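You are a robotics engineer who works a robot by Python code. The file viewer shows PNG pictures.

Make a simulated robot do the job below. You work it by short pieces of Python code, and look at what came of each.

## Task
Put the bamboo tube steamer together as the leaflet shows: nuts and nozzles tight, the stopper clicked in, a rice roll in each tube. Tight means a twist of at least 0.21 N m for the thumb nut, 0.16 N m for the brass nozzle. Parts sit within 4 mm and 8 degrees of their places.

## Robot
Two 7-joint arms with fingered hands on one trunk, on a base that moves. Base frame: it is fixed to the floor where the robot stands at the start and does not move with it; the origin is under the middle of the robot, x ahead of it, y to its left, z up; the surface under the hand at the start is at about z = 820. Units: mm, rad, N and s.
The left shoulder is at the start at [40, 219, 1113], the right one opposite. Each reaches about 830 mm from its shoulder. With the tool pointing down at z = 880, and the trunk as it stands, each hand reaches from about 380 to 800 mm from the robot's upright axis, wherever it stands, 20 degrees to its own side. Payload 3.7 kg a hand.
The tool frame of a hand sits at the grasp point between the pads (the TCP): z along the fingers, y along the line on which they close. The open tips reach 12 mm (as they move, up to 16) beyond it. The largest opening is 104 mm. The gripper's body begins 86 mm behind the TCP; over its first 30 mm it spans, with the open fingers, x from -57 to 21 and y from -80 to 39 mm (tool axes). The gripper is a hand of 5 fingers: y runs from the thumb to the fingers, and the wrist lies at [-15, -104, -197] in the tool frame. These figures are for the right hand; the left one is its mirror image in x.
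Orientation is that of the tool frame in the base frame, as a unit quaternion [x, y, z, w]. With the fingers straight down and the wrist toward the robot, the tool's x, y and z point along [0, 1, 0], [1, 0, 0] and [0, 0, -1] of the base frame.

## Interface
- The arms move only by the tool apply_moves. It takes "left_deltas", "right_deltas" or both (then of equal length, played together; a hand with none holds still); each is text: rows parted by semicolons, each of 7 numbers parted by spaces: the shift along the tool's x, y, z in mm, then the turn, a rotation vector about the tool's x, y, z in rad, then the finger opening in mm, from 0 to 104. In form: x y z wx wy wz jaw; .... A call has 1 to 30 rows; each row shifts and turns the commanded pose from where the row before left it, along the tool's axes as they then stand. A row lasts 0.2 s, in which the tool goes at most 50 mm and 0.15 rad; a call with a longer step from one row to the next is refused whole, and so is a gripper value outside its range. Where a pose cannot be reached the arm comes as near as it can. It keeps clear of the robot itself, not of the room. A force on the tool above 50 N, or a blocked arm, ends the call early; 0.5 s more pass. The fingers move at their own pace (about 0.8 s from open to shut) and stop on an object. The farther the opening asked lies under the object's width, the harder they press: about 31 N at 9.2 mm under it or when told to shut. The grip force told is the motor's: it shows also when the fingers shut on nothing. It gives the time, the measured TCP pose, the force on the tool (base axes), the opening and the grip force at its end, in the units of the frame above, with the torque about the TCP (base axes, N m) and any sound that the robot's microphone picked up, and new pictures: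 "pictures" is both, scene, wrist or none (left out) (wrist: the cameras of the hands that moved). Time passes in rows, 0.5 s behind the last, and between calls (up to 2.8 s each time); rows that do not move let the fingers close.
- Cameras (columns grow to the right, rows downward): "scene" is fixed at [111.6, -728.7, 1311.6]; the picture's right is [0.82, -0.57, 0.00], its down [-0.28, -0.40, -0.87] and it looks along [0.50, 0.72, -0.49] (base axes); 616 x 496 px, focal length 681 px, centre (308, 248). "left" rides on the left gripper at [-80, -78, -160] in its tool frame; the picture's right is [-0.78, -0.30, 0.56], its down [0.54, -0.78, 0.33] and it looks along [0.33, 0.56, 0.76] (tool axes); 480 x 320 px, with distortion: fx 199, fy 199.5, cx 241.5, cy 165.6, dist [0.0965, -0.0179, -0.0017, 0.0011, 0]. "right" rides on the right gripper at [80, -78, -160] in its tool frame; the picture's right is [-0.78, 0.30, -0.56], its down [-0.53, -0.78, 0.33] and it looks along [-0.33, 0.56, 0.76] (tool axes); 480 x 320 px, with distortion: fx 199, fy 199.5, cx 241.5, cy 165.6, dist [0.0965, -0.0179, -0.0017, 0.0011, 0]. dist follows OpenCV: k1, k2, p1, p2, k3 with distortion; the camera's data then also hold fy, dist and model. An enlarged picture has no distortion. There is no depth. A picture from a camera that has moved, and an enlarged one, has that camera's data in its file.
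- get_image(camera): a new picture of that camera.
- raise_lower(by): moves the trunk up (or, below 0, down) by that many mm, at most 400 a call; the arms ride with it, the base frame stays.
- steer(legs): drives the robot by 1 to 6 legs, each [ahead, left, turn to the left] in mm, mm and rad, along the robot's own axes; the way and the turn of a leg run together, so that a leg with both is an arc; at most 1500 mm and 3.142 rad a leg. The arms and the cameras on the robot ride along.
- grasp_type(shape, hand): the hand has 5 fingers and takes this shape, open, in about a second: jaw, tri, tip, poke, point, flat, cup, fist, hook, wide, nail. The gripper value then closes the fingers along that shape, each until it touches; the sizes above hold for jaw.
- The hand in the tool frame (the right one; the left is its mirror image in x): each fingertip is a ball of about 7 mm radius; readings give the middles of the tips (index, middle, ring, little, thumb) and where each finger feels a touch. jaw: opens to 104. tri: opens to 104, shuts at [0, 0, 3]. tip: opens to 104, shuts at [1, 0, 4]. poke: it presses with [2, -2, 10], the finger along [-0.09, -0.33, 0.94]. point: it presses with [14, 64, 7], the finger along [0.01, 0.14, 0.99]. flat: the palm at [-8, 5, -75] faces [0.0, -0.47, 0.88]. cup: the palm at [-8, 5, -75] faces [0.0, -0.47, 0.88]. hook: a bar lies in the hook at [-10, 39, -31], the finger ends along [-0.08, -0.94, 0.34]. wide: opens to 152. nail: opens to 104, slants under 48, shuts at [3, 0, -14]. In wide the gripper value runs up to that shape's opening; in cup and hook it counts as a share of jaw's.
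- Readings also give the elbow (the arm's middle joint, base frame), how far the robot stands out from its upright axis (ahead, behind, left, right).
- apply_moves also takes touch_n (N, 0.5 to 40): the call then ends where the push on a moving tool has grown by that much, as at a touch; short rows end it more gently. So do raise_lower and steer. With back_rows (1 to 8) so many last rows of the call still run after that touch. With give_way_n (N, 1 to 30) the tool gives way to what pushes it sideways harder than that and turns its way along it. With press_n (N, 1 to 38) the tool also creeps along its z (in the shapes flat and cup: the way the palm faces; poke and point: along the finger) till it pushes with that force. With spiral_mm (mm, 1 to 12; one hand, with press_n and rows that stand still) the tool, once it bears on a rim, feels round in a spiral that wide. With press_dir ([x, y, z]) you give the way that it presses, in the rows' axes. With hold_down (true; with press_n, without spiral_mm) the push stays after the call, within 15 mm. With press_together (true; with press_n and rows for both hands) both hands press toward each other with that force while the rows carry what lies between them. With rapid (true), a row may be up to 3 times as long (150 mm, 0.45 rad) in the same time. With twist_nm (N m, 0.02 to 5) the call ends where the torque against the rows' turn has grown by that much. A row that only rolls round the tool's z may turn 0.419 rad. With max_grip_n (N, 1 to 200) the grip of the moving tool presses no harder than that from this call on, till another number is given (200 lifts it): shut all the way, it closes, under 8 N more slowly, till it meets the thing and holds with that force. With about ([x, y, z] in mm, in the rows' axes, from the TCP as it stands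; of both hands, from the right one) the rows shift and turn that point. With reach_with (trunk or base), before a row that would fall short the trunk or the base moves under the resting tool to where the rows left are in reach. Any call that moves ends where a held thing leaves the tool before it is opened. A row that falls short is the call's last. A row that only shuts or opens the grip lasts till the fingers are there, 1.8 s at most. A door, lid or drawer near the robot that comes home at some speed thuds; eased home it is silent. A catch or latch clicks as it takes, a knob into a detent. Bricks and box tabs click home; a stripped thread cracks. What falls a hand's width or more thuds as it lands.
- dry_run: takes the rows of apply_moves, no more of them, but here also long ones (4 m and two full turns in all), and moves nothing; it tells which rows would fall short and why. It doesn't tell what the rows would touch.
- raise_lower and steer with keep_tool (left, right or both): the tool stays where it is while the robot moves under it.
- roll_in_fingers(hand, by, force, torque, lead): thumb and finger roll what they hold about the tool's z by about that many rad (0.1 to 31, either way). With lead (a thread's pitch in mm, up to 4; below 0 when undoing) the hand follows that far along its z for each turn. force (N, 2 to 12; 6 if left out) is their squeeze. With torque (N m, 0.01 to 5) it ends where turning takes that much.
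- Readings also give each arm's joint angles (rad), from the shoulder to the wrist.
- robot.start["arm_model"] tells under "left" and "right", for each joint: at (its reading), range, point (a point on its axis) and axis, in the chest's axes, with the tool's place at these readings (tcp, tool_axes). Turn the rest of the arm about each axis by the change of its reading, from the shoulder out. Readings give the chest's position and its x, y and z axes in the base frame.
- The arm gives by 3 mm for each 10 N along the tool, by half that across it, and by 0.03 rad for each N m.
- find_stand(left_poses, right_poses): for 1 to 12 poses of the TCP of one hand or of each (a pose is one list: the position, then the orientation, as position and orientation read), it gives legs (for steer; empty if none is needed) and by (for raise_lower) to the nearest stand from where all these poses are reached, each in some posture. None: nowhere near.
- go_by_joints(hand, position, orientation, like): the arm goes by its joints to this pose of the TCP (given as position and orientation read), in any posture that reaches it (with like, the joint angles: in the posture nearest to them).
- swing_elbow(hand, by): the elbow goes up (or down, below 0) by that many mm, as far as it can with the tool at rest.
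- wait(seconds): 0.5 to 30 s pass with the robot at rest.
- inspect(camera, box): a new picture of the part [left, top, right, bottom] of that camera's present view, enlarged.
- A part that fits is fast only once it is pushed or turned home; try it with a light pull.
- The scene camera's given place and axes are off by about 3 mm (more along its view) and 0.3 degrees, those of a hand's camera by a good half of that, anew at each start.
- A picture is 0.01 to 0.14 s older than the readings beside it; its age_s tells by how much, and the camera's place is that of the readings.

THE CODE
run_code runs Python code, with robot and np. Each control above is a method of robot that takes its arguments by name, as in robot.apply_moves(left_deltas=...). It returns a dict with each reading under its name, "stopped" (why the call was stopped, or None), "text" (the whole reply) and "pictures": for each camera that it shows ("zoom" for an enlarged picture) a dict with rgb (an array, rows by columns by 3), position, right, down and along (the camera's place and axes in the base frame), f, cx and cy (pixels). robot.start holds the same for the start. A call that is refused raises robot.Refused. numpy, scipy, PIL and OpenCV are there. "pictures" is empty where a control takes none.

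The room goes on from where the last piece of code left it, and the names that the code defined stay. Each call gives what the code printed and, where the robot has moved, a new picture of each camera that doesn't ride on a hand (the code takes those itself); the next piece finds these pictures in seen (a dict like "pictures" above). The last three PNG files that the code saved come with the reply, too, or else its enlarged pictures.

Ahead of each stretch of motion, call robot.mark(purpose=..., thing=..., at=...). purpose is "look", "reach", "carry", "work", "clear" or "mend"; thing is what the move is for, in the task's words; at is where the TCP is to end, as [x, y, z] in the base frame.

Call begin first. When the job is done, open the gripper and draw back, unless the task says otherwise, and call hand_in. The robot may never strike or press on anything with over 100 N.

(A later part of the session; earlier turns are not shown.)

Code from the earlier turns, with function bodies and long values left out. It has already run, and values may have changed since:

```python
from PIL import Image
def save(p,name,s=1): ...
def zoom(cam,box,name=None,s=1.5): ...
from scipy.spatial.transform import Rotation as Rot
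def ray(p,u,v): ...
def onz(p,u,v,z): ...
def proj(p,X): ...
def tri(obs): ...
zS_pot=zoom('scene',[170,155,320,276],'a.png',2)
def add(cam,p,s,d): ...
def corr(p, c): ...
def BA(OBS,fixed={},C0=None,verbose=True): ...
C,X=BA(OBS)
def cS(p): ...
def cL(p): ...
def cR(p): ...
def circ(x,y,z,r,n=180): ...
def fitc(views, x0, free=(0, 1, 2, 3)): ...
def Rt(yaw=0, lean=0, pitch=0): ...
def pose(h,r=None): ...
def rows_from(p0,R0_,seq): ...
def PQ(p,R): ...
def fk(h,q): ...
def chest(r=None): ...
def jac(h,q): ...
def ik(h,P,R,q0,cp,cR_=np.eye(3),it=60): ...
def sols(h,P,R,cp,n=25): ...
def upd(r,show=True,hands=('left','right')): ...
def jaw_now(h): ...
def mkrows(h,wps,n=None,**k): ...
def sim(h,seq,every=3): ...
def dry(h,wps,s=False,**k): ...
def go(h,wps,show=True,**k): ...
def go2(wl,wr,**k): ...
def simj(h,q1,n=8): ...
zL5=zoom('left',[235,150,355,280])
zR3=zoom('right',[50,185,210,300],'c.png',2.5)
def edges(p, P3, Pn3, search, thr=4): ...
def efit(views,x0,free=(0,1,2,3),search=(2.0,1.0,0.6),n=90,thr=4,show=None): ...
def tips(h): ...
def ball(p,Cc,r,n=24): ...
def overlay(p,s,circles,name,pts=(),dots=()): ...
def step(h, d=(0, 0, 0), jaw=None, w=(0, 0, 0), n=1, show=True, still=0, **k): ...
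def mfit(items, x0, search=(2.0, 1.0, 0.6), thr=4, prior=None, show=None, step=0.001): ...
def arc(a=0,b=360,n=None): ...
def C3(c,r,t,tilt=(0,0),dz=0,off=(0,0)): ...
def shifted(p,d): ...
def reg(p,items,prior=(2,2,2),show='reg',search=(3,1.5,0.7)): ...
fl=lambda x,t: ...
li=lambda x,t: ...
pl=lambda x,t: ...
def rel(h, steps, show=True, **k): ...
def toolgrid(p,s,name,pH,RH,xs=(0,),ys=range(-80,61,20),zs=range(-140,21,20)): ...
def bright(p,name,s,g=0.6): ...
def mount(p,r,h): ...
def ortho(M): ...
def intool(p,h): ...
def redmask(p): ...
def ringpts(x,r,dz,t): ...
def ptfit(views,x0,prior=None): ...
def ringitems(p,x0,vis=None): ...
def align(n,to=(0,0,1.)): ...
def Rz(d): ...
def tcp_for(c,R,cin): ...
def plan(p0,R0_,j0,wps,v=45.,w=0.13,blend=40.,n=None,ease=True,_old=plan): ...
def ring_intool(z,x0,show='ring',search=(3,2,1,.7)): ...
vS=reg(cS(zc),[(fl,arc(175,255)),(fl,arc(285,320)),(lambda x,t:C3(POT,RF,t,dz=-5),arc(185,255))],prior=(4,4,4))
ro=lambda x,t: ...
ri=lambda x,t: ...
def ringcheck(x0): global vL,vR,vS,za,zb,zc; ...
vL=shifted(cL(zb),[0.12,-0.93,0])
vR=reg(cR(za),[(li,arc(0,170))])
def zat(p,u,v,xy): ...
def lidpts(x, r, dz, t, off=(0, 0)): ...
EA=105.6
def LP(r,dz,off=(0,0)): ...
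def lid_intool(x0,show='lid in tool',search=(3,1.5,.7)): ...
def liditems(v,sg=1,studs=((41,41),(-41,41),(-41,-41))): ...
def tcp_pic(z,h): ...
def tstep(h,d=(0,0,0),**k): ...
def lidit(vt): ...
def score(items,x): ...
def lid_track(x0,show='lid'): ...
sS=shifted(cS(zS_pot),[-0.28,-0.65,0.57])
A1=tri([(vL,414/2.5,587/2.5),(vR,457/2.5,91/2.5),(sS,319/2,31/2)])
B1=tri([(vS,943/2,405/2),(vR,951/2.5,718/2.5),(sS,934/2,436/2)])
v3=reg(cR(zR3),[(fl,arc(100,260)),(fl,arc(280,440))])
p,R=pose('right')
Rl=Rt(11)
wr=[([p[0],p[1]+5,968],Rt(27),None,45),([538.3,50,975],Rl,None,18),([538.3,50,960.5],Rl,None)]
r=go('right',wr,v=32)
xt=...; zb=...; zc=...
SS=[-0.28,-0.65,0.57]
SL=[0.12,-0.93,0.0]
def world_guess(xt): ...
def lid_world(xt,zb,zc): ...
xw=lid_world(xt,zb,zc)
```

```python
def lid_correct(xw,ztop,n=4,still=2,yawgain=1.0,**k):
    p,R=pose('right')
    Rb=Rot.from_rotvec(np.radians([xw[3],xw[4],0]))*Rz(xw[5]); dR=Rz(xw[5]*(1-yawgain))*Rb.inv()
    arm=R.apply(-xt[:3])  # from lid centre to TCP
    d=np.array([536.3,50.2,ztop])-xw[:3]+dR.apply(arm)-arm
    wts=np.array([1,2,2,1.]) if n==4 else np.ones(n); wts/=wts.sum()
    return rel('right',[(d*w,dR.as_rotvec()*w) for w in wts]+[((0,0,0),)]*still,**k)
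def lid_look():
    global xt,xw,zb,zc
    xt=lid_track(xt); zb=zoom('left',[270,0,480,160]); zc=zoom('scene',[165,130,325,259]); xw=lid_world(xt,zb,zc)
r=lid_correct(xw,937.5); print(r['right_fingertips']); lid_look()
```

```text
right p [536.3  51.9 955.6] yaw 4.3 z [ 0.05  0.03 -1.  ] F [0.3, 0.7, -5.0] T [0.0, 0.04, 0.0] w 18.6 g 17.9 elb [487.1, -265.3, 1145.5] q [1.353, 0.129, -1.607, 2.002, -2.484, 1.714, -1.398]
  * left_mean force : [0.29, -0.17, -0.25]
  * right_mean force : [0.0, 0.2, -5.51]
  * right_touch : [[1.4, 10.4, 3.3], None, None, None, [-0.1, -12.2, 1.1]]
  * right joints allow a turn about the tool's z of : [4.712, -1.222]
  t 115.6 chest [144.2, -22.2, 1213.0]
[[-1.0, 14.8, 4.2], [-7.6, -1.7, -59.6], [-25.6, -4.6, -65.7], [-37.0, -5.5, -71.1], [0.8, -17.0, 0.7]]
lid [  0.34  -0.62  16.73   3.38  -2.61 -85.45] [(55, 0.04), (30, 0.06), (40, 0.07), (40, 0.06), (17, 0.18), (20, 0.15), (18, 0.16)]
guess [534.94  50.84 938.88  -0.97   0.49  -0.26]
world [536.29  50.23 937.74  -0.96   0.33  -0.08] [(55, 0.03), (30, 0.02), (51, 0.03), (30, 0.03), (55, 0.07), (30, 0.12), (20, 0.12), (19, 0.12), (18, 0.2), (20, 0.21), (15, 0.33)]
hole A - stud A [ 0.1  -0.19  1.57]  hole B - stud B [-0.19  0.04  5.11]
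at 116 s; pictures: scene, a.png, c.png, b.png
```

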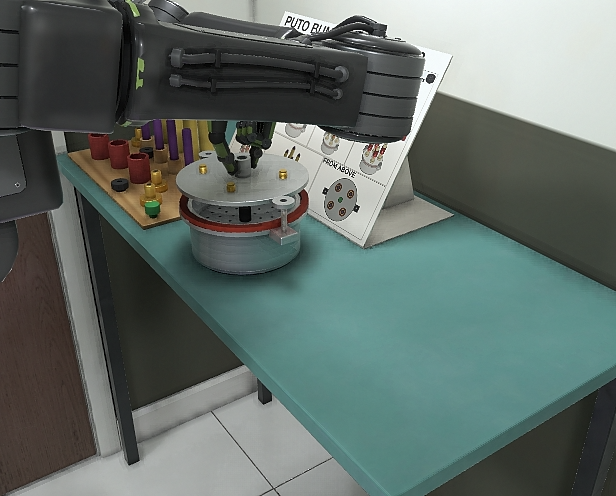

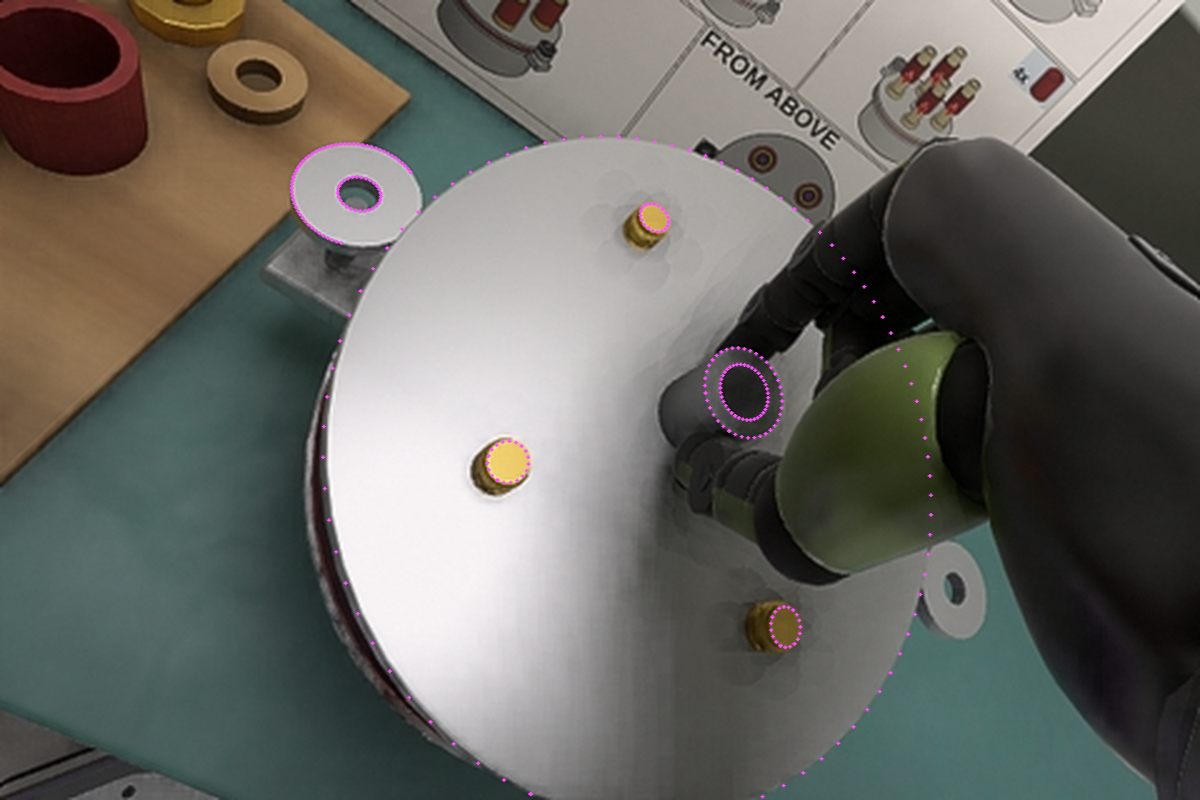

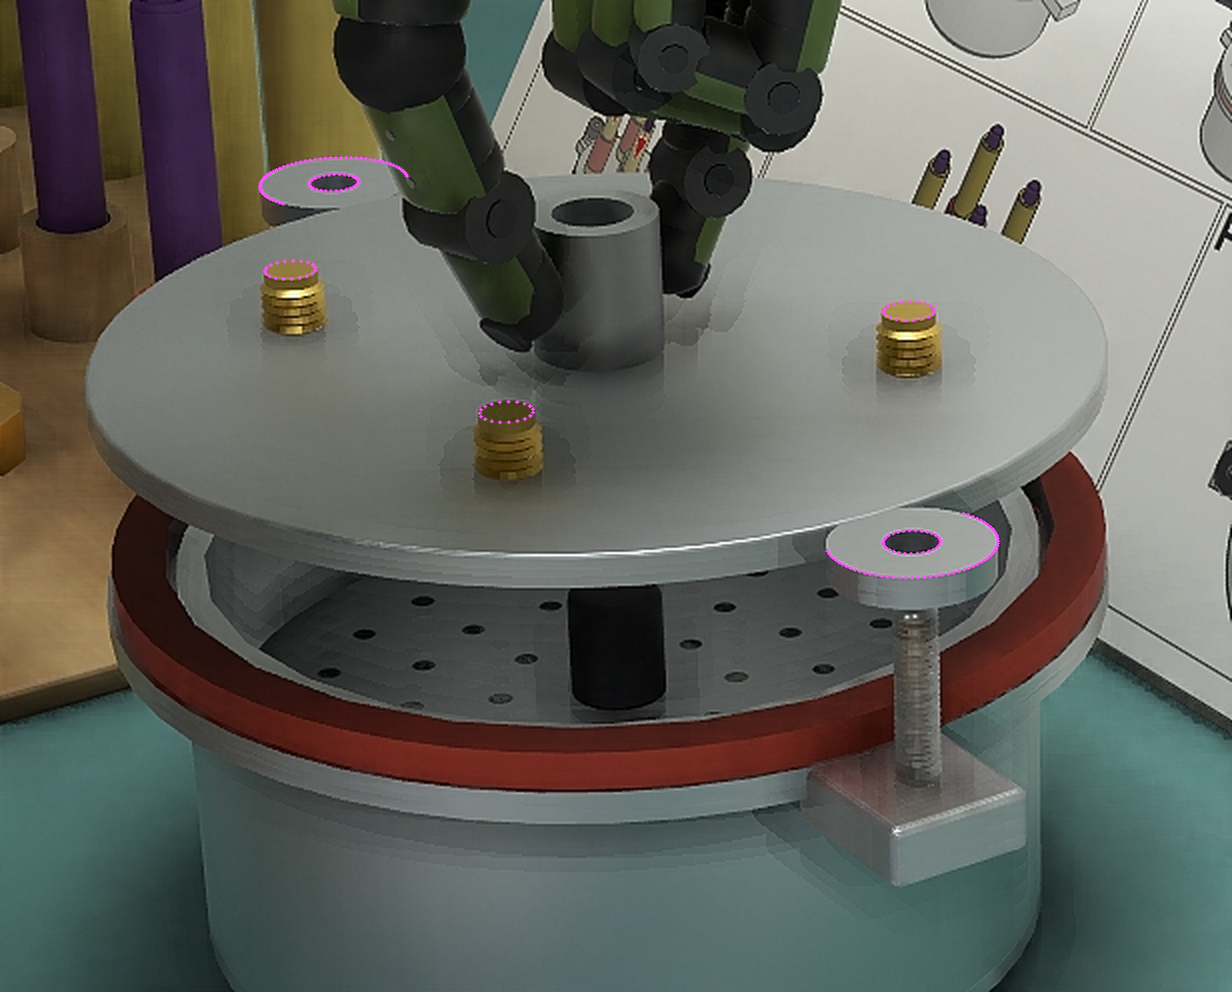

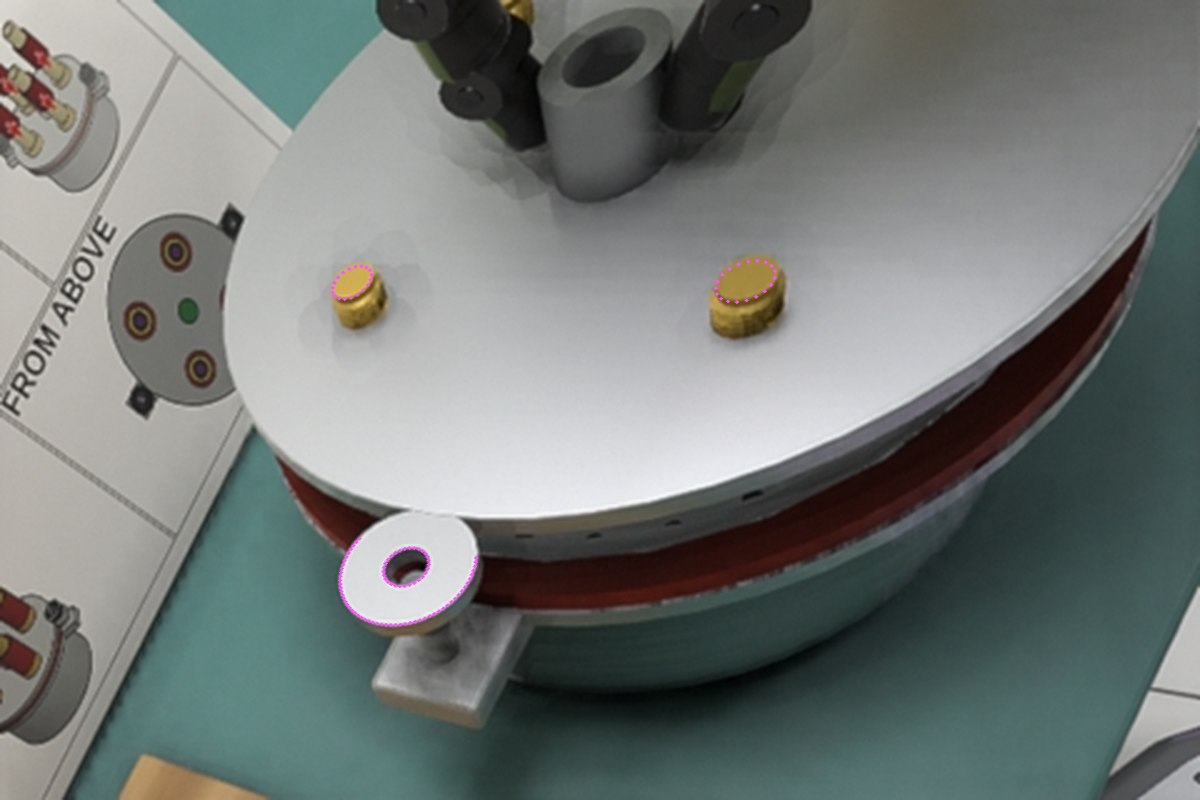

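```python
robot.mark(purpose='carry',thing='lid',at=[536.3,51.9,926])
r=rel('right',[((0,0,-3),np.radians([0.25,0,0]))]*3+[((0,0,-4),)]*6,touch_n=3.5)
xt=lid_track(xt); zb=zoom('left',[270,0,480,160],'b.png',2.5); zc=zoom('scene',[165,140,325,269],'c.png',2)
```

```text
STOPPED: stopped in row 9 (right hand): the force on the tool changed by as much as was asked; the commanded pose now lies on the row's line, as far along as the tool got
right p [537.3  51.2 924.5] yaw 4.4 z [ 0.05  0.04 -1.  ] F [0.3, -0.2, -4.2] T [0.01, 0.0, -0.01] w 18.9 g 18.1 elb [486.5, -269.9, 1128.8] q [1.309, 0.14, -1.674, 1.981, -2.559, 1.656, -1.37]
  * right_touch : [[1.4, 11.1, 3.0], None, None, None, [0.1, -11.6, 2.2]]
  * right joints allow a turn about the tool's z of : [4.887, -1.222]
  * stopped in row 9 (right hand) : the force on the tool changed by as much as was asked; the commanded pose now lies on the row's line, as far along as the tool got
  t 118.2 chest [143.8, -22.3, 1213.0]
lid [  0.27  -0.64  16.61   3.15  -2.34 -85.79] [(50, 0.03), (27, 0.07), (39, 0.06), (40, 0.1), (17, 0.15), (20, 0.17), (19, 0.18)]
at 118 s; pictures: scene, a.png, b.png, c.png
```

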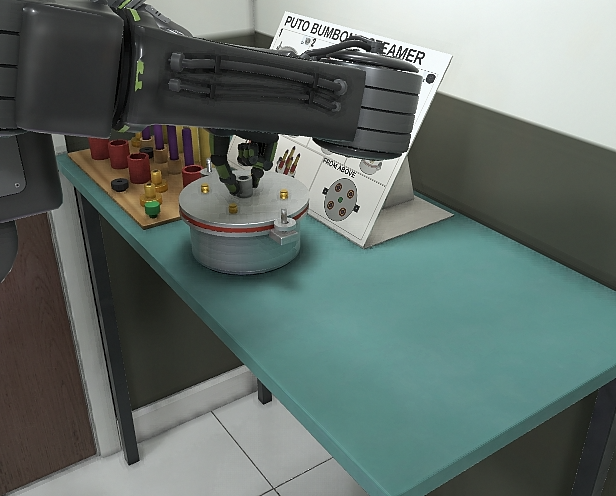

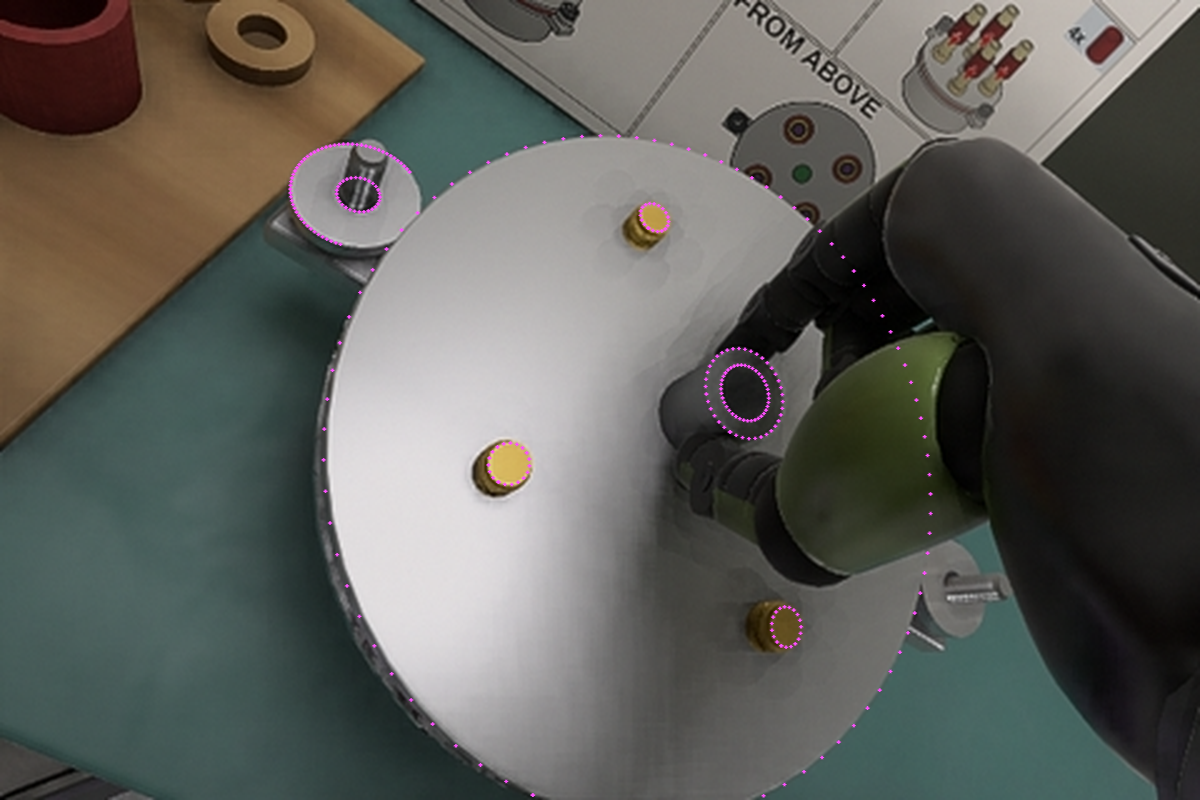

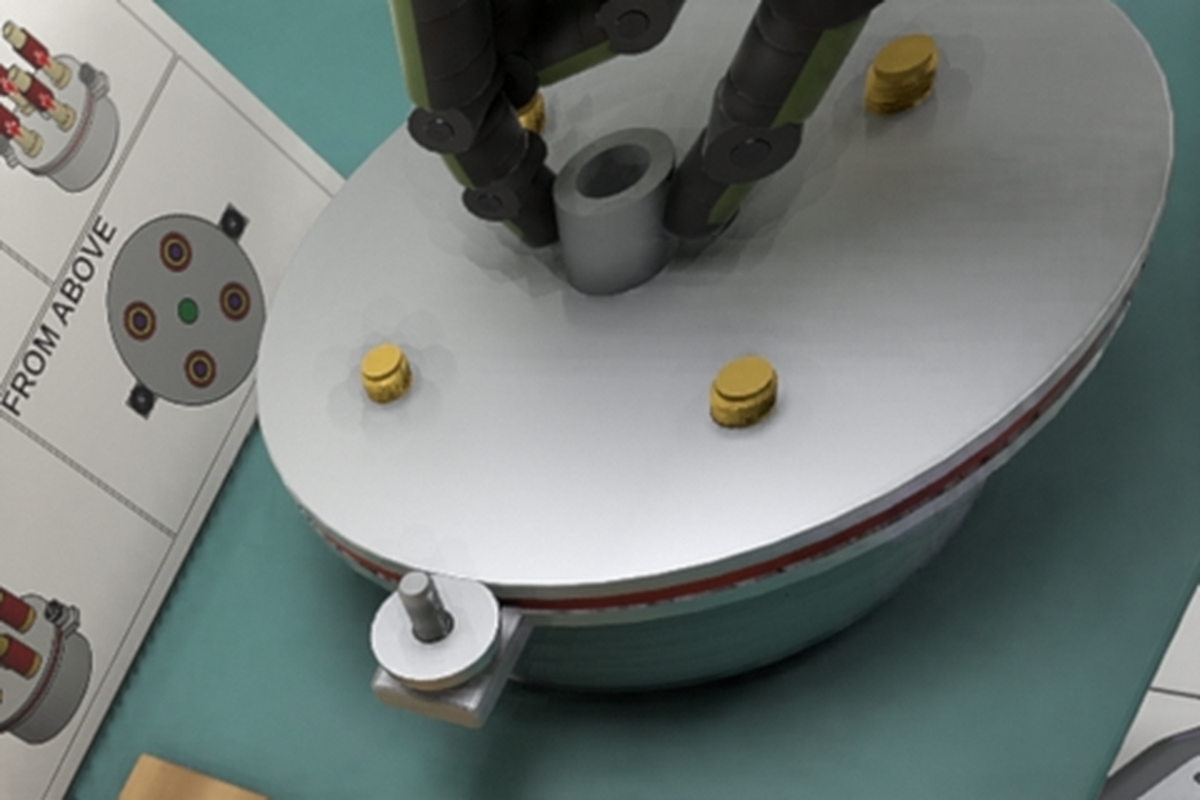

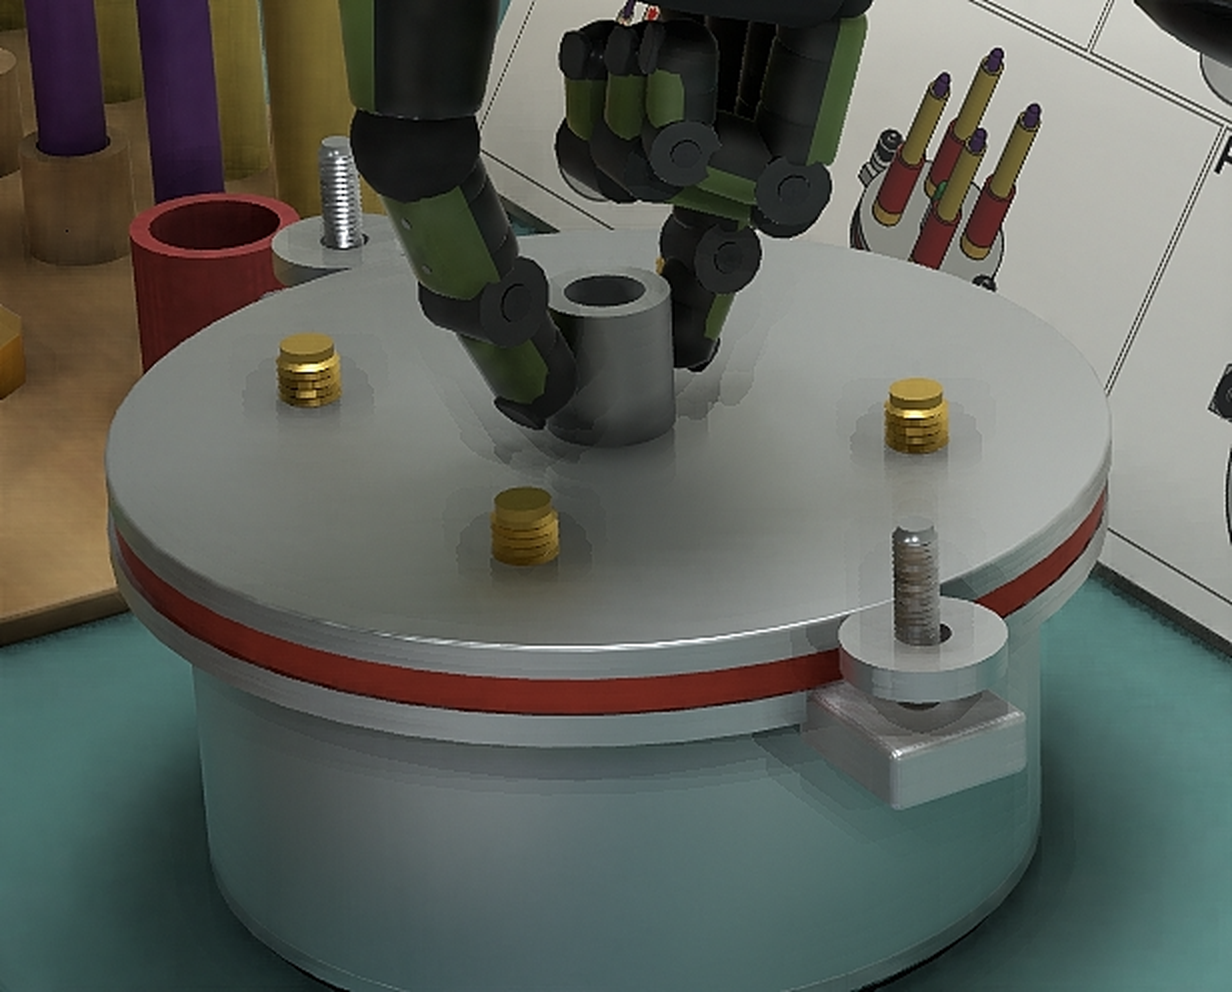

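```python
robot.mark(purpose='clear',thing='lid',at=[590,-140,1220])
r=step('right',jaw=42,still=1); print(r['right_fingertips'])
pH,RH=pose('right'); pH=pH+[-1.2,-1.5,0]
hS=shifted(cS(zoom('scene',[195,120,305,209])),SS); hL=shifted(cL(zoom('left',[285,0,425,95])),SL); hR=zoom('right',[190,115,340,265])
bright(hS,'a.png',2,0.5); bright(hL,'b.png',2.5,0.5); bright(hR,'c.png',2.5,0.5)
```

```text
right p [536.9  51.2 924.5] yaw 4.4 z [ 0.05  0.04 -1.  ] F [0.6, 0.4, 0.2] T [0.01, -0.01, -0.01] w 41.3 g 0.1 elb [486.5, -269.9, 1128.8] q [1.309, 0.14, -1.674, 1.981, -2.559, 1.656, -1.37]
  * left_mean force : [0.13, -0.02, 0.04]
  * right_mean force : [-0.18, 0.0, -0.93]
  * right joints allow a turn about the tool's z of : [4.887, -1.222]
  t 119.9 chest [143.4, -23.3, 1211.7]
[[-0.2, 28.1, 3.3], [-8.3, -3.2, -47.2], [-24.8, -6.9, -55.9], [-37.2, -7.8, -61.9], [-0.3, -29.2, 4.2]]
at 120 s; pictures: scene, a.png, b.png, c.png
```

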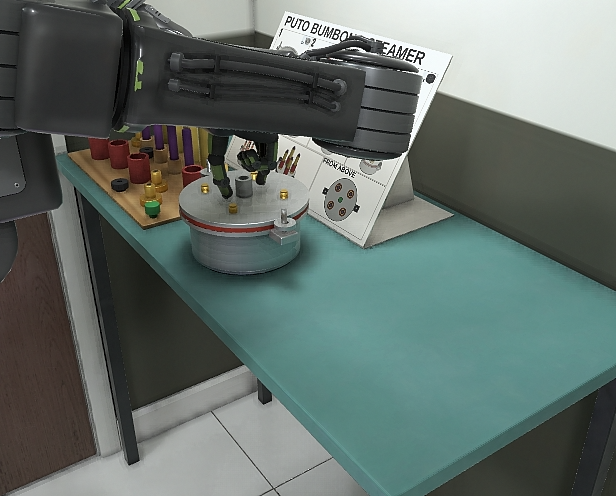

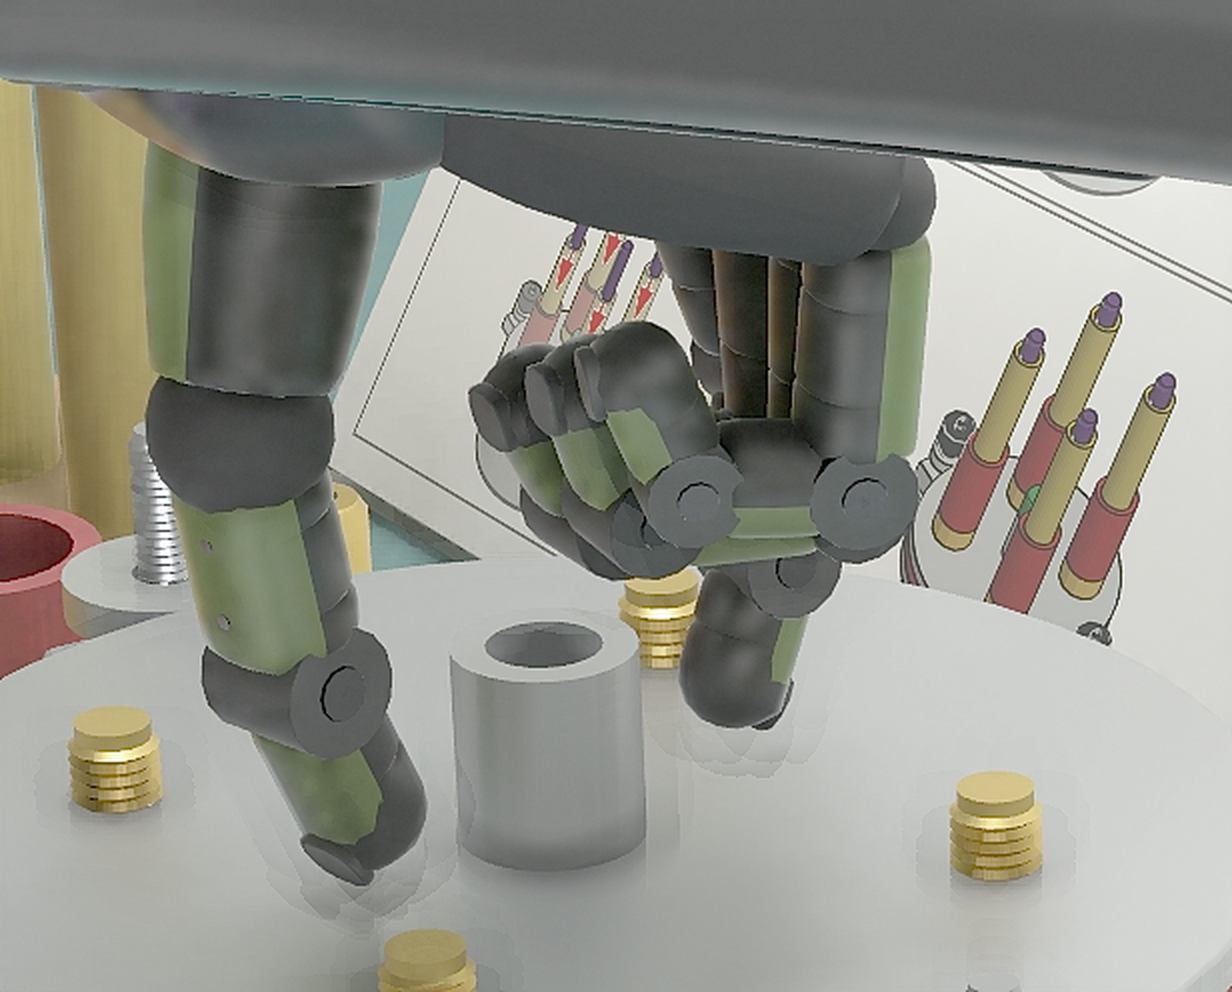

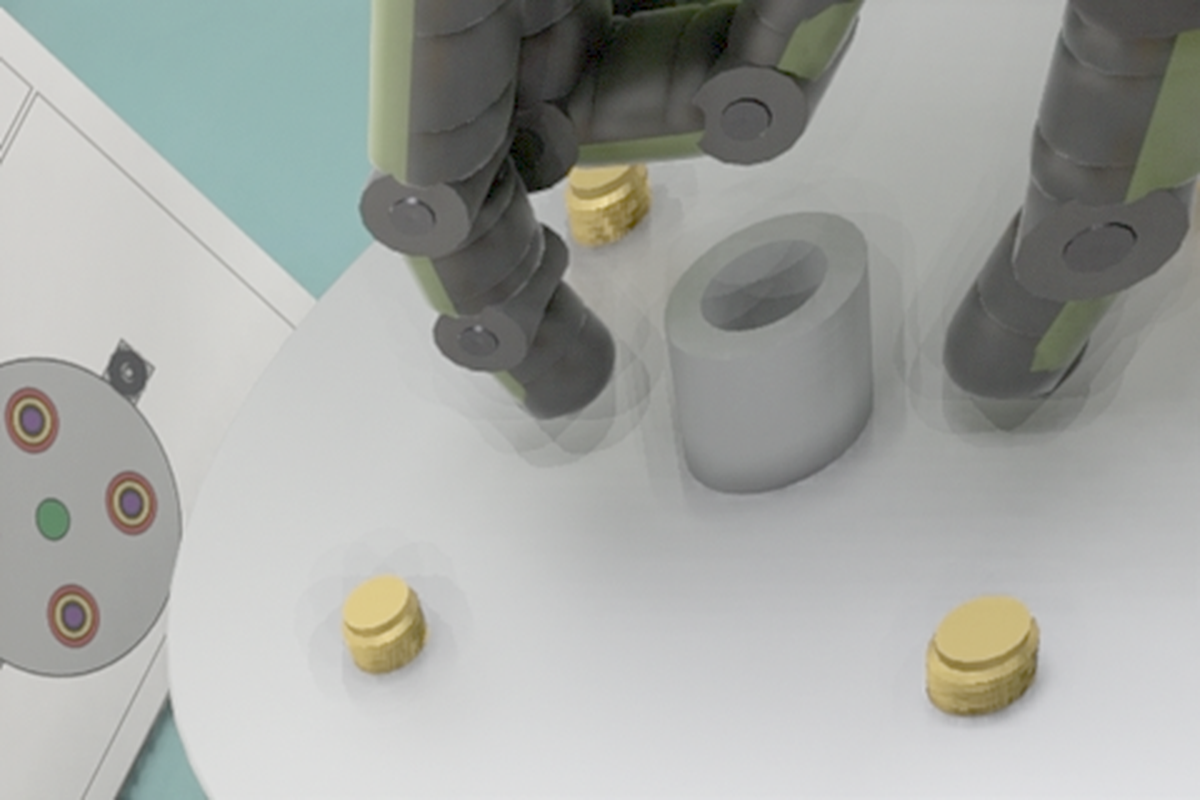

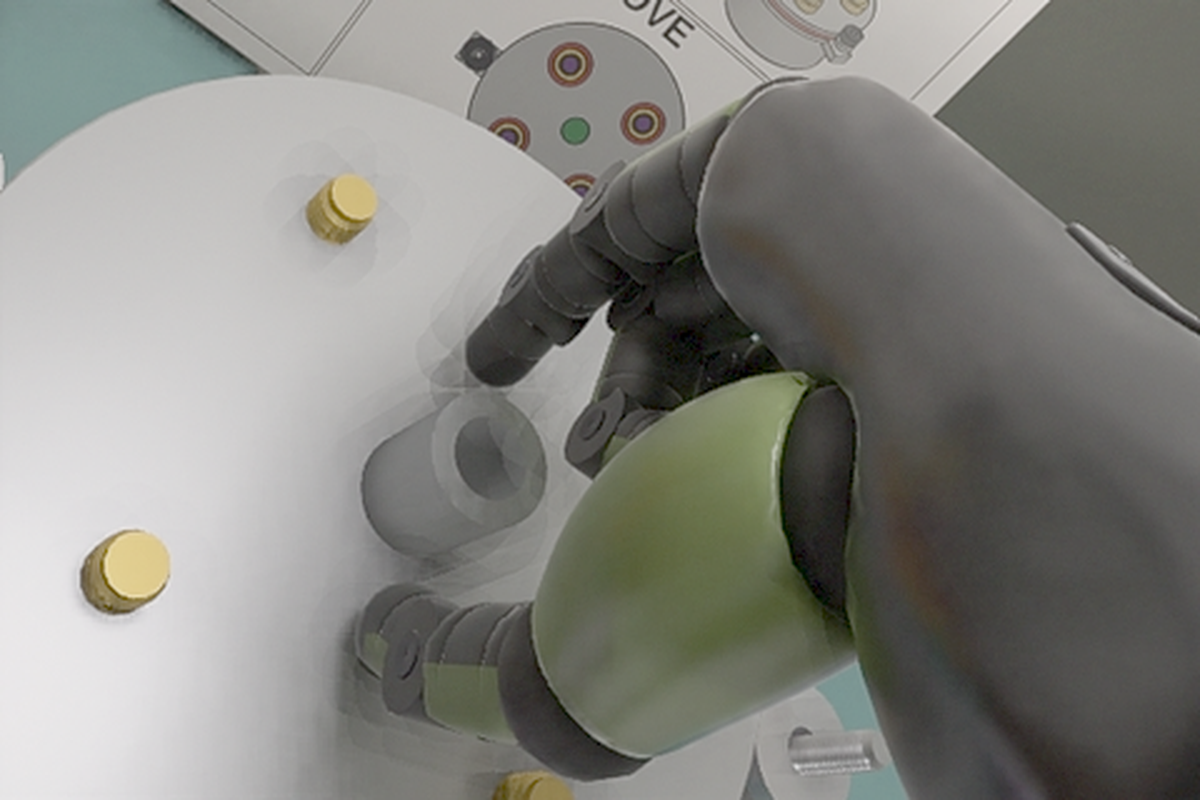

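```python
def totool(p,pH,RH):
    q=dict(p); q['position']=RH.inv().apply(p['position']-pH)
    for k in('right','down','along'): q[k]=RH.inv().apply(p[k])
    return q
tL=totool(hL,pH,RH); tS=totool(hS,pH,RH); tR=cR(intool(hR,'right'))
for n,a,b in [('iPIP',(411,215),(595,200)),('iDIP',(477,340),(518,280)),('mDIP',(746,119),(596,427)),('mPIP',(530,152),(628,305)),('tIP',(1100,247),(407,658)),('tube',(765,284),(490,458))]:
    print(n,tri([(tL,a[0]/2.5,a[1]/2.5),(tR,b[0]/2.5,b[1]/2.5)]))
def onx(p,u,v,x):
    o,d=ray(p,u,v); return o+d*(x-o[0])/d[0]
for n,uv,x in [('lPIP',(865,497),-50),('lDIP',(699,500),-46),('rDIP',(648,530),-33),('tIP',(342,692),-7),('iDIP',(795,572),-5),('lMCP',(885,195),-48),('hypoth',(330,183),-35),('lpalm',(850,262),-45),('lpalm2',(450,170),-40),('tMCP',(240,440),3)]:
    print(n,onx(tS,uv[0]/2,uv[1]/2,x))
zc=zoom('scene',[165,140,325,269]); zb=zoom('left',[270,0,480,160]); xw=lid_world(xt,zb,zc)
```

```text
iPIP (array([ 11.04,  41.42, -34.92]), array([0.82, 0.82]))
iDIP (array([ 7.48, 36.8 , -9.81]), array([0.9, 0.9]))
mDIP (array([ -3.18,   4.45, -31.81]), array([0.29, 0.29]))
mPIP (array([ -5.29,  31.94, -28.72]), array([0.88, 0.88]))
tIP (array([  8.81, -37.54, -19.02]), array([0.45, 0.45]))
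tube (array([  2.35,   0.44, -11.5 ]), array([0.35, 0.35]))
lPIP [-50.    16.67 -43.43]
lDIP [-46.    -4.61 -48.32]
rDIP [-33.    -3.54 -39.23]
tIP [ -7.   -32.63 -17.  ]
iDIP [-5.   36.93 -9.95]
lMCP [-48.    23.12 -80.03]
hypoth [-35.   -44.76 -96.74]
lpalm [-45.    19.71 -71.44]
lpalm2 [-40.   -31.81 -96.26]
tMCP [  3.   -37.63 -48.86]
guess [535.6   50.26 907.9   -0.03  -0.02   0.24]
world [536.99  49.91 907.66  -0.01  -0.14   0.32] [(55, 0.02), (25, 0.03), (37, 0.06), (20, 0.12), (55, 0.14), (25, 0.07), (20, 0.13), (19, 0.13), (19, 0.2), (20, 0.16), (18, 0.3)]
hole A - stud A [  0.11  -0.4  -26.77]  hole B - stud B [  1.31  -0.19 -26.72]
at 120 s; pictures: c.png, b.png
```

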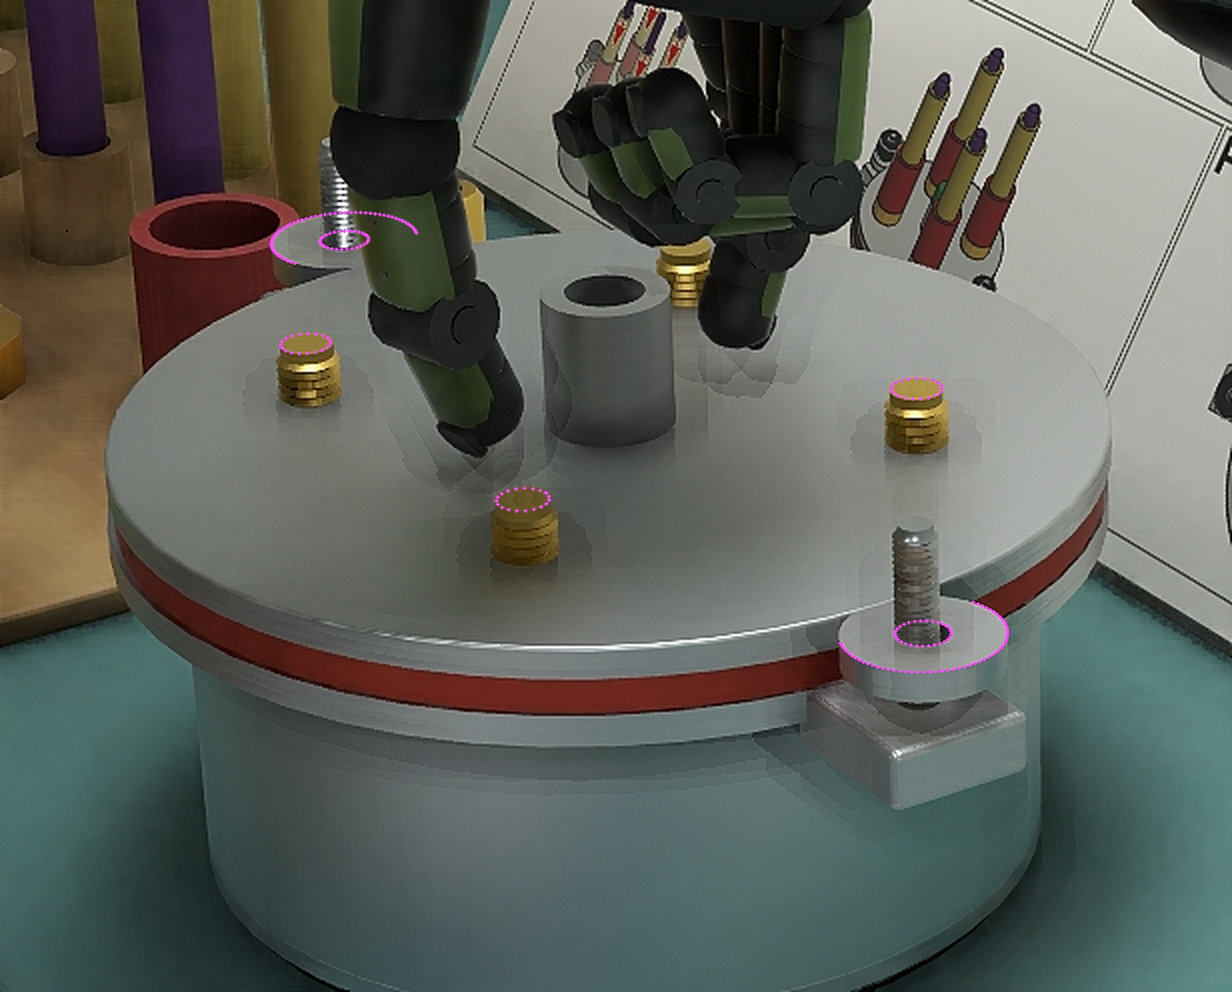

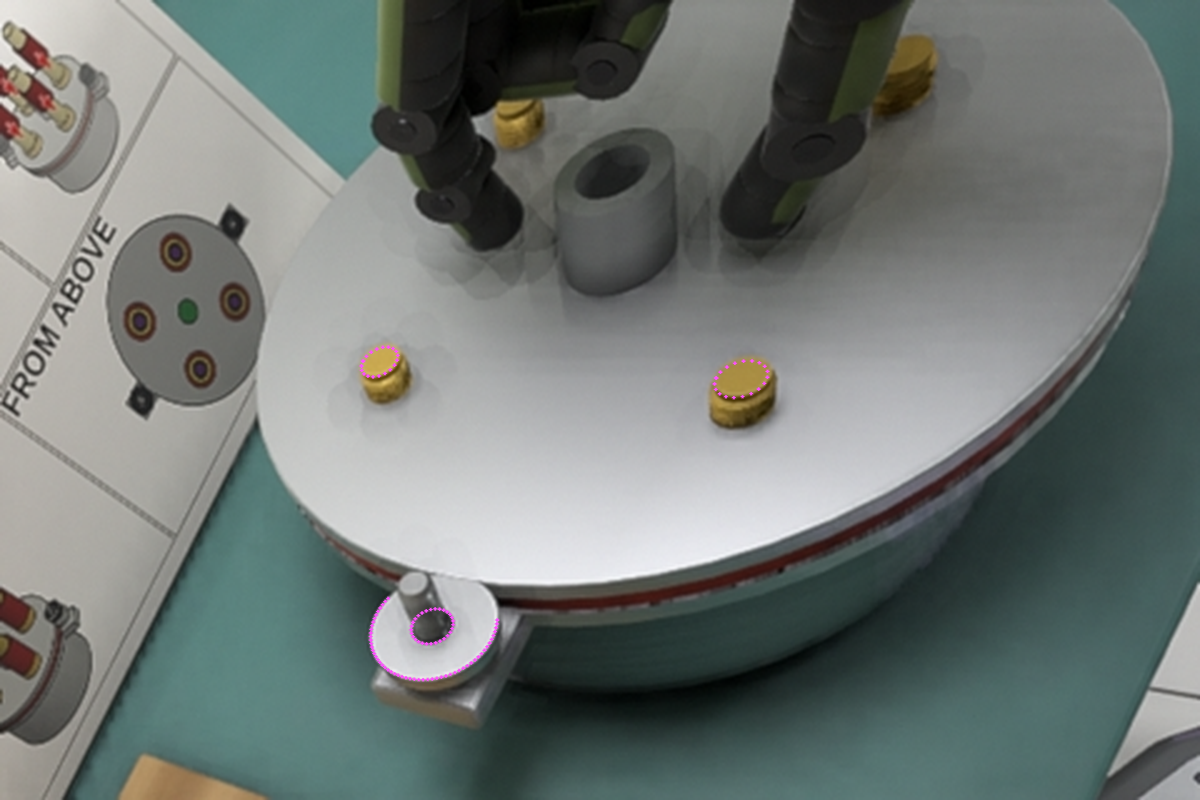

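```python
def caps(a,b,ra,rb,n=5):
    a=np.array(a,float);b=np.array(b,float); return [np.r_[a+(b-a)*t,ra+(rb-ra)*t] for t in np.linspace(0,1,n)]
def handmodel(w,h='left',squeeze=False):
    k=21-w/2; S=[];lab=[]
    def chain(name,J):
        for (a,ra),(b,rb) in zip(J[:-1],J[1:]):
            c=caps(a,b,ra,rb,int(np.linalg.norm(np.array(a)-np.array(b))/5)+2); S.extend(c); lab.extend([name]*len(c))
    chain('index',[((0,w/2+7,3.5),6.8),((0.5,36.8-k*.9,-9),7.8),((2.5,41.4-k*.65,-32),8.8),((8,31,-73),9.5)])
    chain('thumb',[((0,-(w/2+8),3),7.8),((0.5,-35.5+k*.9,-16),9.3),((3,-37.6+k*.4,-48),11.8),((4,-34+k*.2,-62),14.5),((5,-28,-88),14.5)])
    m=[((-8,-2,-58),7),((-9,-2,-37),7.5),((-11,27,-30),8.5)] if squeeze else [((-8.3,-3.2,-47),7),((-10,4.5,-30),7.5),((-12,32,-27),8.5)]
    chain('middle',m+[((-11,32,-74),9)])
    chain('ring',[((-25,-7,-56),7),((-26,-1,-38),7.5),((-28,26,-34),8.5),((-28,28,-77),9)])
    chain('little',[((-37,-8,-62),7),((-39,-4,-47),7.3),((-43,17,-43),8),((-46,23,-80),9)])
    for x in (8,-4,-16,-28,-41):
        chain('palm',[((x,20,-80),13),((x,-8,-94),13),((x,-42,-110),14),((x*0.6-6,-58,-120),16)])
    S.append(np.array([-15,-70,-150,44.])); lab.append('wrist'); S.append(np.array([-15,-104,-197,62.])); lab.append('wrist'); S.append(np.array([80,-80,-165,30.])); lab.append('cam')
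    S=np.array(S)
    if h=='left': S[:,0]*=-1
    return S,np.array(lab)
OB={}
for i,y in enumerate((330.3,394.4,458.2,521.9)): OB['T%d'%(i+1)]=(618.5,y,12,937)
for i,y in enumerate((300,363.8,427.8,491.5)): OB['R%d'%(i+1)]=(568.4,y,7.6,927); OB['H%d'%(i+1)]=(568.4,y,13,852)
for n in ('S1','S2','S3'): OB[n]=(X[n][0],X[n][1],19,872)
OB['S4']=(482.7,516.2,19,872)
for n in ('N1','N2','N3','N4'): OB[n]=(X[n][0],X[n][1],8,861.3); OB[n+'f']=(X[n][0],X[n][1],18.7,837)
for n in ('U1','U2'): OB[n]=(X[n][0],X[n][1],15,843)
OB['ST']=(460,213,13.5,849.3); OB['W']=(606.3,232,16,836.5); OB['pot']=(536.5,50,93,908); OB['earA']=(536.3,156,16,928)
def clear(P,R,S,lab,skip=(),obs=None,detail=False,floor=826):
    obs=OB if obs is None else obs
    W=R.apply(S[:,:3])+P; r=S[:,3]; names=[n for n in obs if n not in skip]; O=np.array([obs[n] for n in names])
    dr=np.linalg.norm(W[:,None,:2]-O[None,:,:2],axis=2)-O[:,2]; dz=W[:,2:3]-O[:,3]
    d=np.where((dr>0)&(dz>0),np.hypot(dr,dz),np.maximum(dr,dz))-r[:,None]
    wall=612-W[:,1]-r; fl_=W[:,2]-floor-r+2
    lf=np.where((W[:,1]-r<372)&(W[:,2]-r<1090),((671+0.547*(W[:,2]-820))-W[:,0])*0.877-r,99)
    d=np.c_[d,wall,fl_,lf]; names=names+['wall','floor','leaflet']
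    if detail:
        m=d.min(0); o=np.argsort(m)[:4]; return [(names[j],str(lab[d[:,j].argmin()]),round(float(m[j]),1)) for j in o]
    return d.min()
def search(name,w,zr,yaws,leans,pitches,offs,h='left',skip=None,top=8,cost=lambda y,l,p,o:0):
    S,lab=handmodel(w,h); c=np.array(OB[name][:2]); out=[]; skip=skip or (name,)
    for y in yaws:
        for l in leans:
            for pt in pitches:
                R=Rt(y,l,pt); xh=R.apply([1,0,0]); xh[2]=0; xh/=np.linalg.norm(xh)
                for o in offs:
                    for z in zr:
                        P=np.r_[c,z]+xh*o-R.apply([0,0,3.3])
                        cl=clear(P,R,S,lab,skip); out.append((cl-cost(y,l,pt,o),cl,y,l,pt,o,z,P))
    out.sort(key=lambda t:-t[0])
    for t in out[:top]: print(name,'clear %.1f yaw %d lean %d pitch %d off %d z %d'%t[1:7],clear(t[7],Rt(*t[2:5]),S,lab,skip,detail=True))
    return out
o=search('U2',35,(839,),range(-70,131,10),range(-60,61,10),(-10,0,10),(-6,0,6),top=10)
```

```text
U2 clear -2.6 yaw 90 lean -10 pitch 10 off 6 z 839 [('S3', 'ring', -2.6), ('H4', 'index', -0.6), ('H3', 'thumb', 0.8), ('floor', 'index', 3.8)]
U2 clear -3.9 yaw 130 lean 0 pitch 10 off -6 z 839 [('H3', 'thumb', -3.9), ('R4', 'palm', -3.0), ('S3', 'ring', -0.6), ('R3', 'thumb', 0.2)]
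U2 clear -4.3 yaw 90 lean 0 pitch -10 off 6 z 839 [('R3', 'palm', -4.3), ('H3', 'thumb', -2.8), ('H4', 'index', -0.9), ('R4', 'index', -0.7)]
U2 clear -4.3 yaw 90 lean -10 pitch 0 off 6 z 839 [('S3', 'ring', -4.3), ('H3', 'thumb', -0.2), ('H4', 'index', 0.4), ('R3', 'thumb', 5.0)]
U2 clear -4.6 yaw -70 lean 50 pitch -10 off -6 z 839 [('H3', 'index', -4.6), ('S3', 'middle', -3.7), ('S4', 'thumb', 0.6), ('R3', 'index', 0.8)]
U2 clear -4.9 yaw -70 lean 40 pitch -10 off -6 z 839 [('H3', 'index', -4.9), ('wall', 'wrist', -1.0), ('R3', 'index', 0.5), ('S4', 'thumb', 2.4)]
U2 clear -5.0 yaw 130 lean 0 pitch 0 off -6 z 839 [('H3', 'thumb', -5.0), ('R4', 'palm', -3.6), ('R3', 'thumb', -2.1), ('S3', 'ring', 0.6)]
U2 clear -5.1 yaw 80 lean -10 pitch -10 off 6 z 839 [('S3', 'ring', -5.1), ('H4', 'index', -3.6), ('R4', 'index', 1.4), ('floor', 'thumb', 3.1)]
U2 clear -5.2 yaw 80 lean -10 pitch 0 off 6 z 839 [('H4', 'index', -5.2), ('S3', 'ring', -2.3), ('R4', 'index', 0.2), ('H3', 'thumb', 4.5)]
U2 clear -5.3 yaw 90 lean -10 pitch -10 off 6 z 839 [('S3', 'ring', -5.3), ('H3', 'thumb', -1.2), ('H4', 'index', 1.5), ('floor', 'thumb', 3.1)]
at 120 s; pictures: none, as the robot has not moved
```

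```python
from scipy.optimize import minimize
def refine(name,w,x0,zlim,skip=None,offlim=4.5,h='left',plim=12,llim=60):
    S,lab=handmodel(w,h); c=np.array(OB[name][:2]); skip=skip or (name,)
    def mk(x):
        R=Rt(*x[:3]); xh=R.apply([1,0,0]); xh[2]=0; xh/=np.linalg.norm(xh); return np.r_[c,x[4]]+xh*x[3]-R.apply([0,0,3.3]),R
    def f(x):
        P,R=mk(x); zb=[(R.apply([0,s*22,3.3])+P)[2] for s in(1,-1)]
        pen=max(0,max(zb)-zlim[1])+max(0,zlim[0]-min(zb))+max(0,abs(x[3])-offlim)+max(0,abs(x[2])-plim)+max(0,abs(x[1])-llim)
        return -clear(P,R,S,lab,skip)+3*pen
    s=minimize(f,np.array(x0,float),method='Nelder-Mead',options=dict(initial_simplex=np.array(x0,float)+np.r_[np.zeros((1,5)),np.diag([8,8,4,2,1.5])],maxfev=700))
    P,R=mk(s.x); print(name,s.x.round(1),P.round(1),clear(P,R,S,lab,skip,detail=True)); return P,R
for x0 in [(90,-10,5,4,839),(130,0,5,-4,839),(150,0,0,0,840),(170,0,-5,0,839),(195,0,-5,0,839),(-30,0,-5,0,839),(-30,20,-5,0,839),(0,0,-5,0,839),(25,-10,0,0,839),(-70,45,-5,-3,838)]:
    refine('U2',34,x0,(834,841.5))
cp,cr=chest()
for yw in (90,130,150,170):
    ss=sols('left',[555,460,843],Rt(yw),cp,n=30); print(yw,[(s[0].round(1).tolist(),s[1].round().tolist(),round(s[2],2)) for s in sorted(ss,key=lambda s:-s[2])[:2]])
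v=cL(zL5); u=proj(v,[554.7,459.6,843])[0]; im=Image.fromarray((255*(v['rgb']/255.)**0.5).astype(np.uint8)).crop((int(u[0]-60),int(u[1]-50),int(u[0]+60),int(u[1]+50))).resize((1080,900),Image.LANCZOS); im.save('a.png'); print(u,int(u[0]-60),int(u[1]-50))
```

```text
U2 [ 90.4  -8.5   4.8   4.5 839.7] [549.7 459.9 842.9] [('H4', 'index', -1.5), ('S3', 'ring', -1.5), ('H3', 'thumb', -1.5), ('R3', 'thumb', 2.3)]
U2 [143.7   0.8  -3.2  -3.8 840.3] [557.1 462.7 843.5] [('R4', 'palm', 0.2), ('S3', 'ring', 0.2), ('R3', 'palm', 0.2), ('H3', 'thumb', 0.2)]
U2 [154.2   2.7  -2.   -1.5 840.7] [555.5 461.1 844. ] [('R3', 'palm', 0.9), ('S3', 'ring', 0.9), ('R4', 'palm', 0.9), ('T3', 'palm', 1.7)]
U2 [154.4   2.6  -2.   -1.7 840.8] [555.6 461.3 844. ] [('S3', 'ring', 0.9), ('R3', 'palm', 0.9), ('R4', 'palm', 0.9), ('T3', 'palm', 1.7)]
U2 [151.8   2.5  -2.7   0.3 840.5] [554.8 459.5 843.8] [('R3', 'palm', 0.4), ('H3', 'thumb', 0.4), ('S3', 'middle', 0.4), ('T3', 'palm', 1.8)]
U2 [-35.2  -4.6   7.   -1.3 838.8] [554.4 458.6 842.1] [('R4', 'ring', -5.3), ('R3', 'palm', -5.3), ('T3', 'ring', -5.3), ('H3', 'index', -3.5)]
U2 [-27.   16.3  -2.4  -4.5 840.3] [552.1 454.9 843.5] [('R3', 'palm', -10.1), ('S3', 'thumb', -8.2), ('H3', 'index', -5.8), ('R4', 'little', -0.6)]
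U2 [ 14.6   5.9  -9.8  -4.5 837.7] [555.4 454.8 841. ] [('R4', 'ring', -7.6), ('S3', 'thumb', -7.6), ('R3', 'palm', -7.6), ('floor', 'thumb', 2.0)]
U2 [ 35.8   0.1  -7.2  -4.3 836.8] [556.9 455.9 840. ] [('R4', 'middle', -5.7), ('R3', 'palm', 0.8), ('H4', 'index', 2.0), ('floor', 'thumb', 2.1)]
U2 [-93.1  47.4   6.3  -4.5 839.5] [547.8 459.7 841.8] [('H4', 'thumb', -0.6), ('H3', 'index', -0.6), ('S3', 'middle', 0.5), ('wall', 'wrist', 0.9)]
90 [([1.0, 1.2, -1.4, 1.7, -2.4, 1.6, -0.9], [297.0, 482.0, 1146.0], np.float64(0.41)), ([0.8, 1.2, -1.2, 1.7, -2.4, 1.6, -1.0], [289.0, 480.0, 1127.0], np.float64(0.36))]
130 [([1.6, 0.9, -2.2, 1.4, -1.7, 1.5, -0.4], [381.0, 441.0, 1209.0], np.float64(0.32)), ([1.3, 1.0, -1.7, 1.4, 1.2, -1.7, 2.7], [357.0, 454.0, 1161.0], np.float64(0.27))]
150 [([1.4, 0.9, -2.0, 1.2, -1.6, 1.7, -0.2], [382.0, 438.0, 1178.0], np.float64(0.31)), ([1.4, 0.9, -2.0, 1.2, -1.6, 1.7, -0.2], [382.0, 438.0, 1177.0], np.float64(0.3))]
170 [([1.5, 0.0, 2.1, 1.0, 0.8, 1.4, -1.0], [496.0, 217.0, 1169.0], np.float64(0.42)), ([1.4, -0.0, 1.9, 1.0, -2.2, -1.5, 2.1], [494.0, 209.0, 1151.0], np.float64(0.39))]
[239.16 177.04] 179 127
at 120 s; pictures: a.png
```

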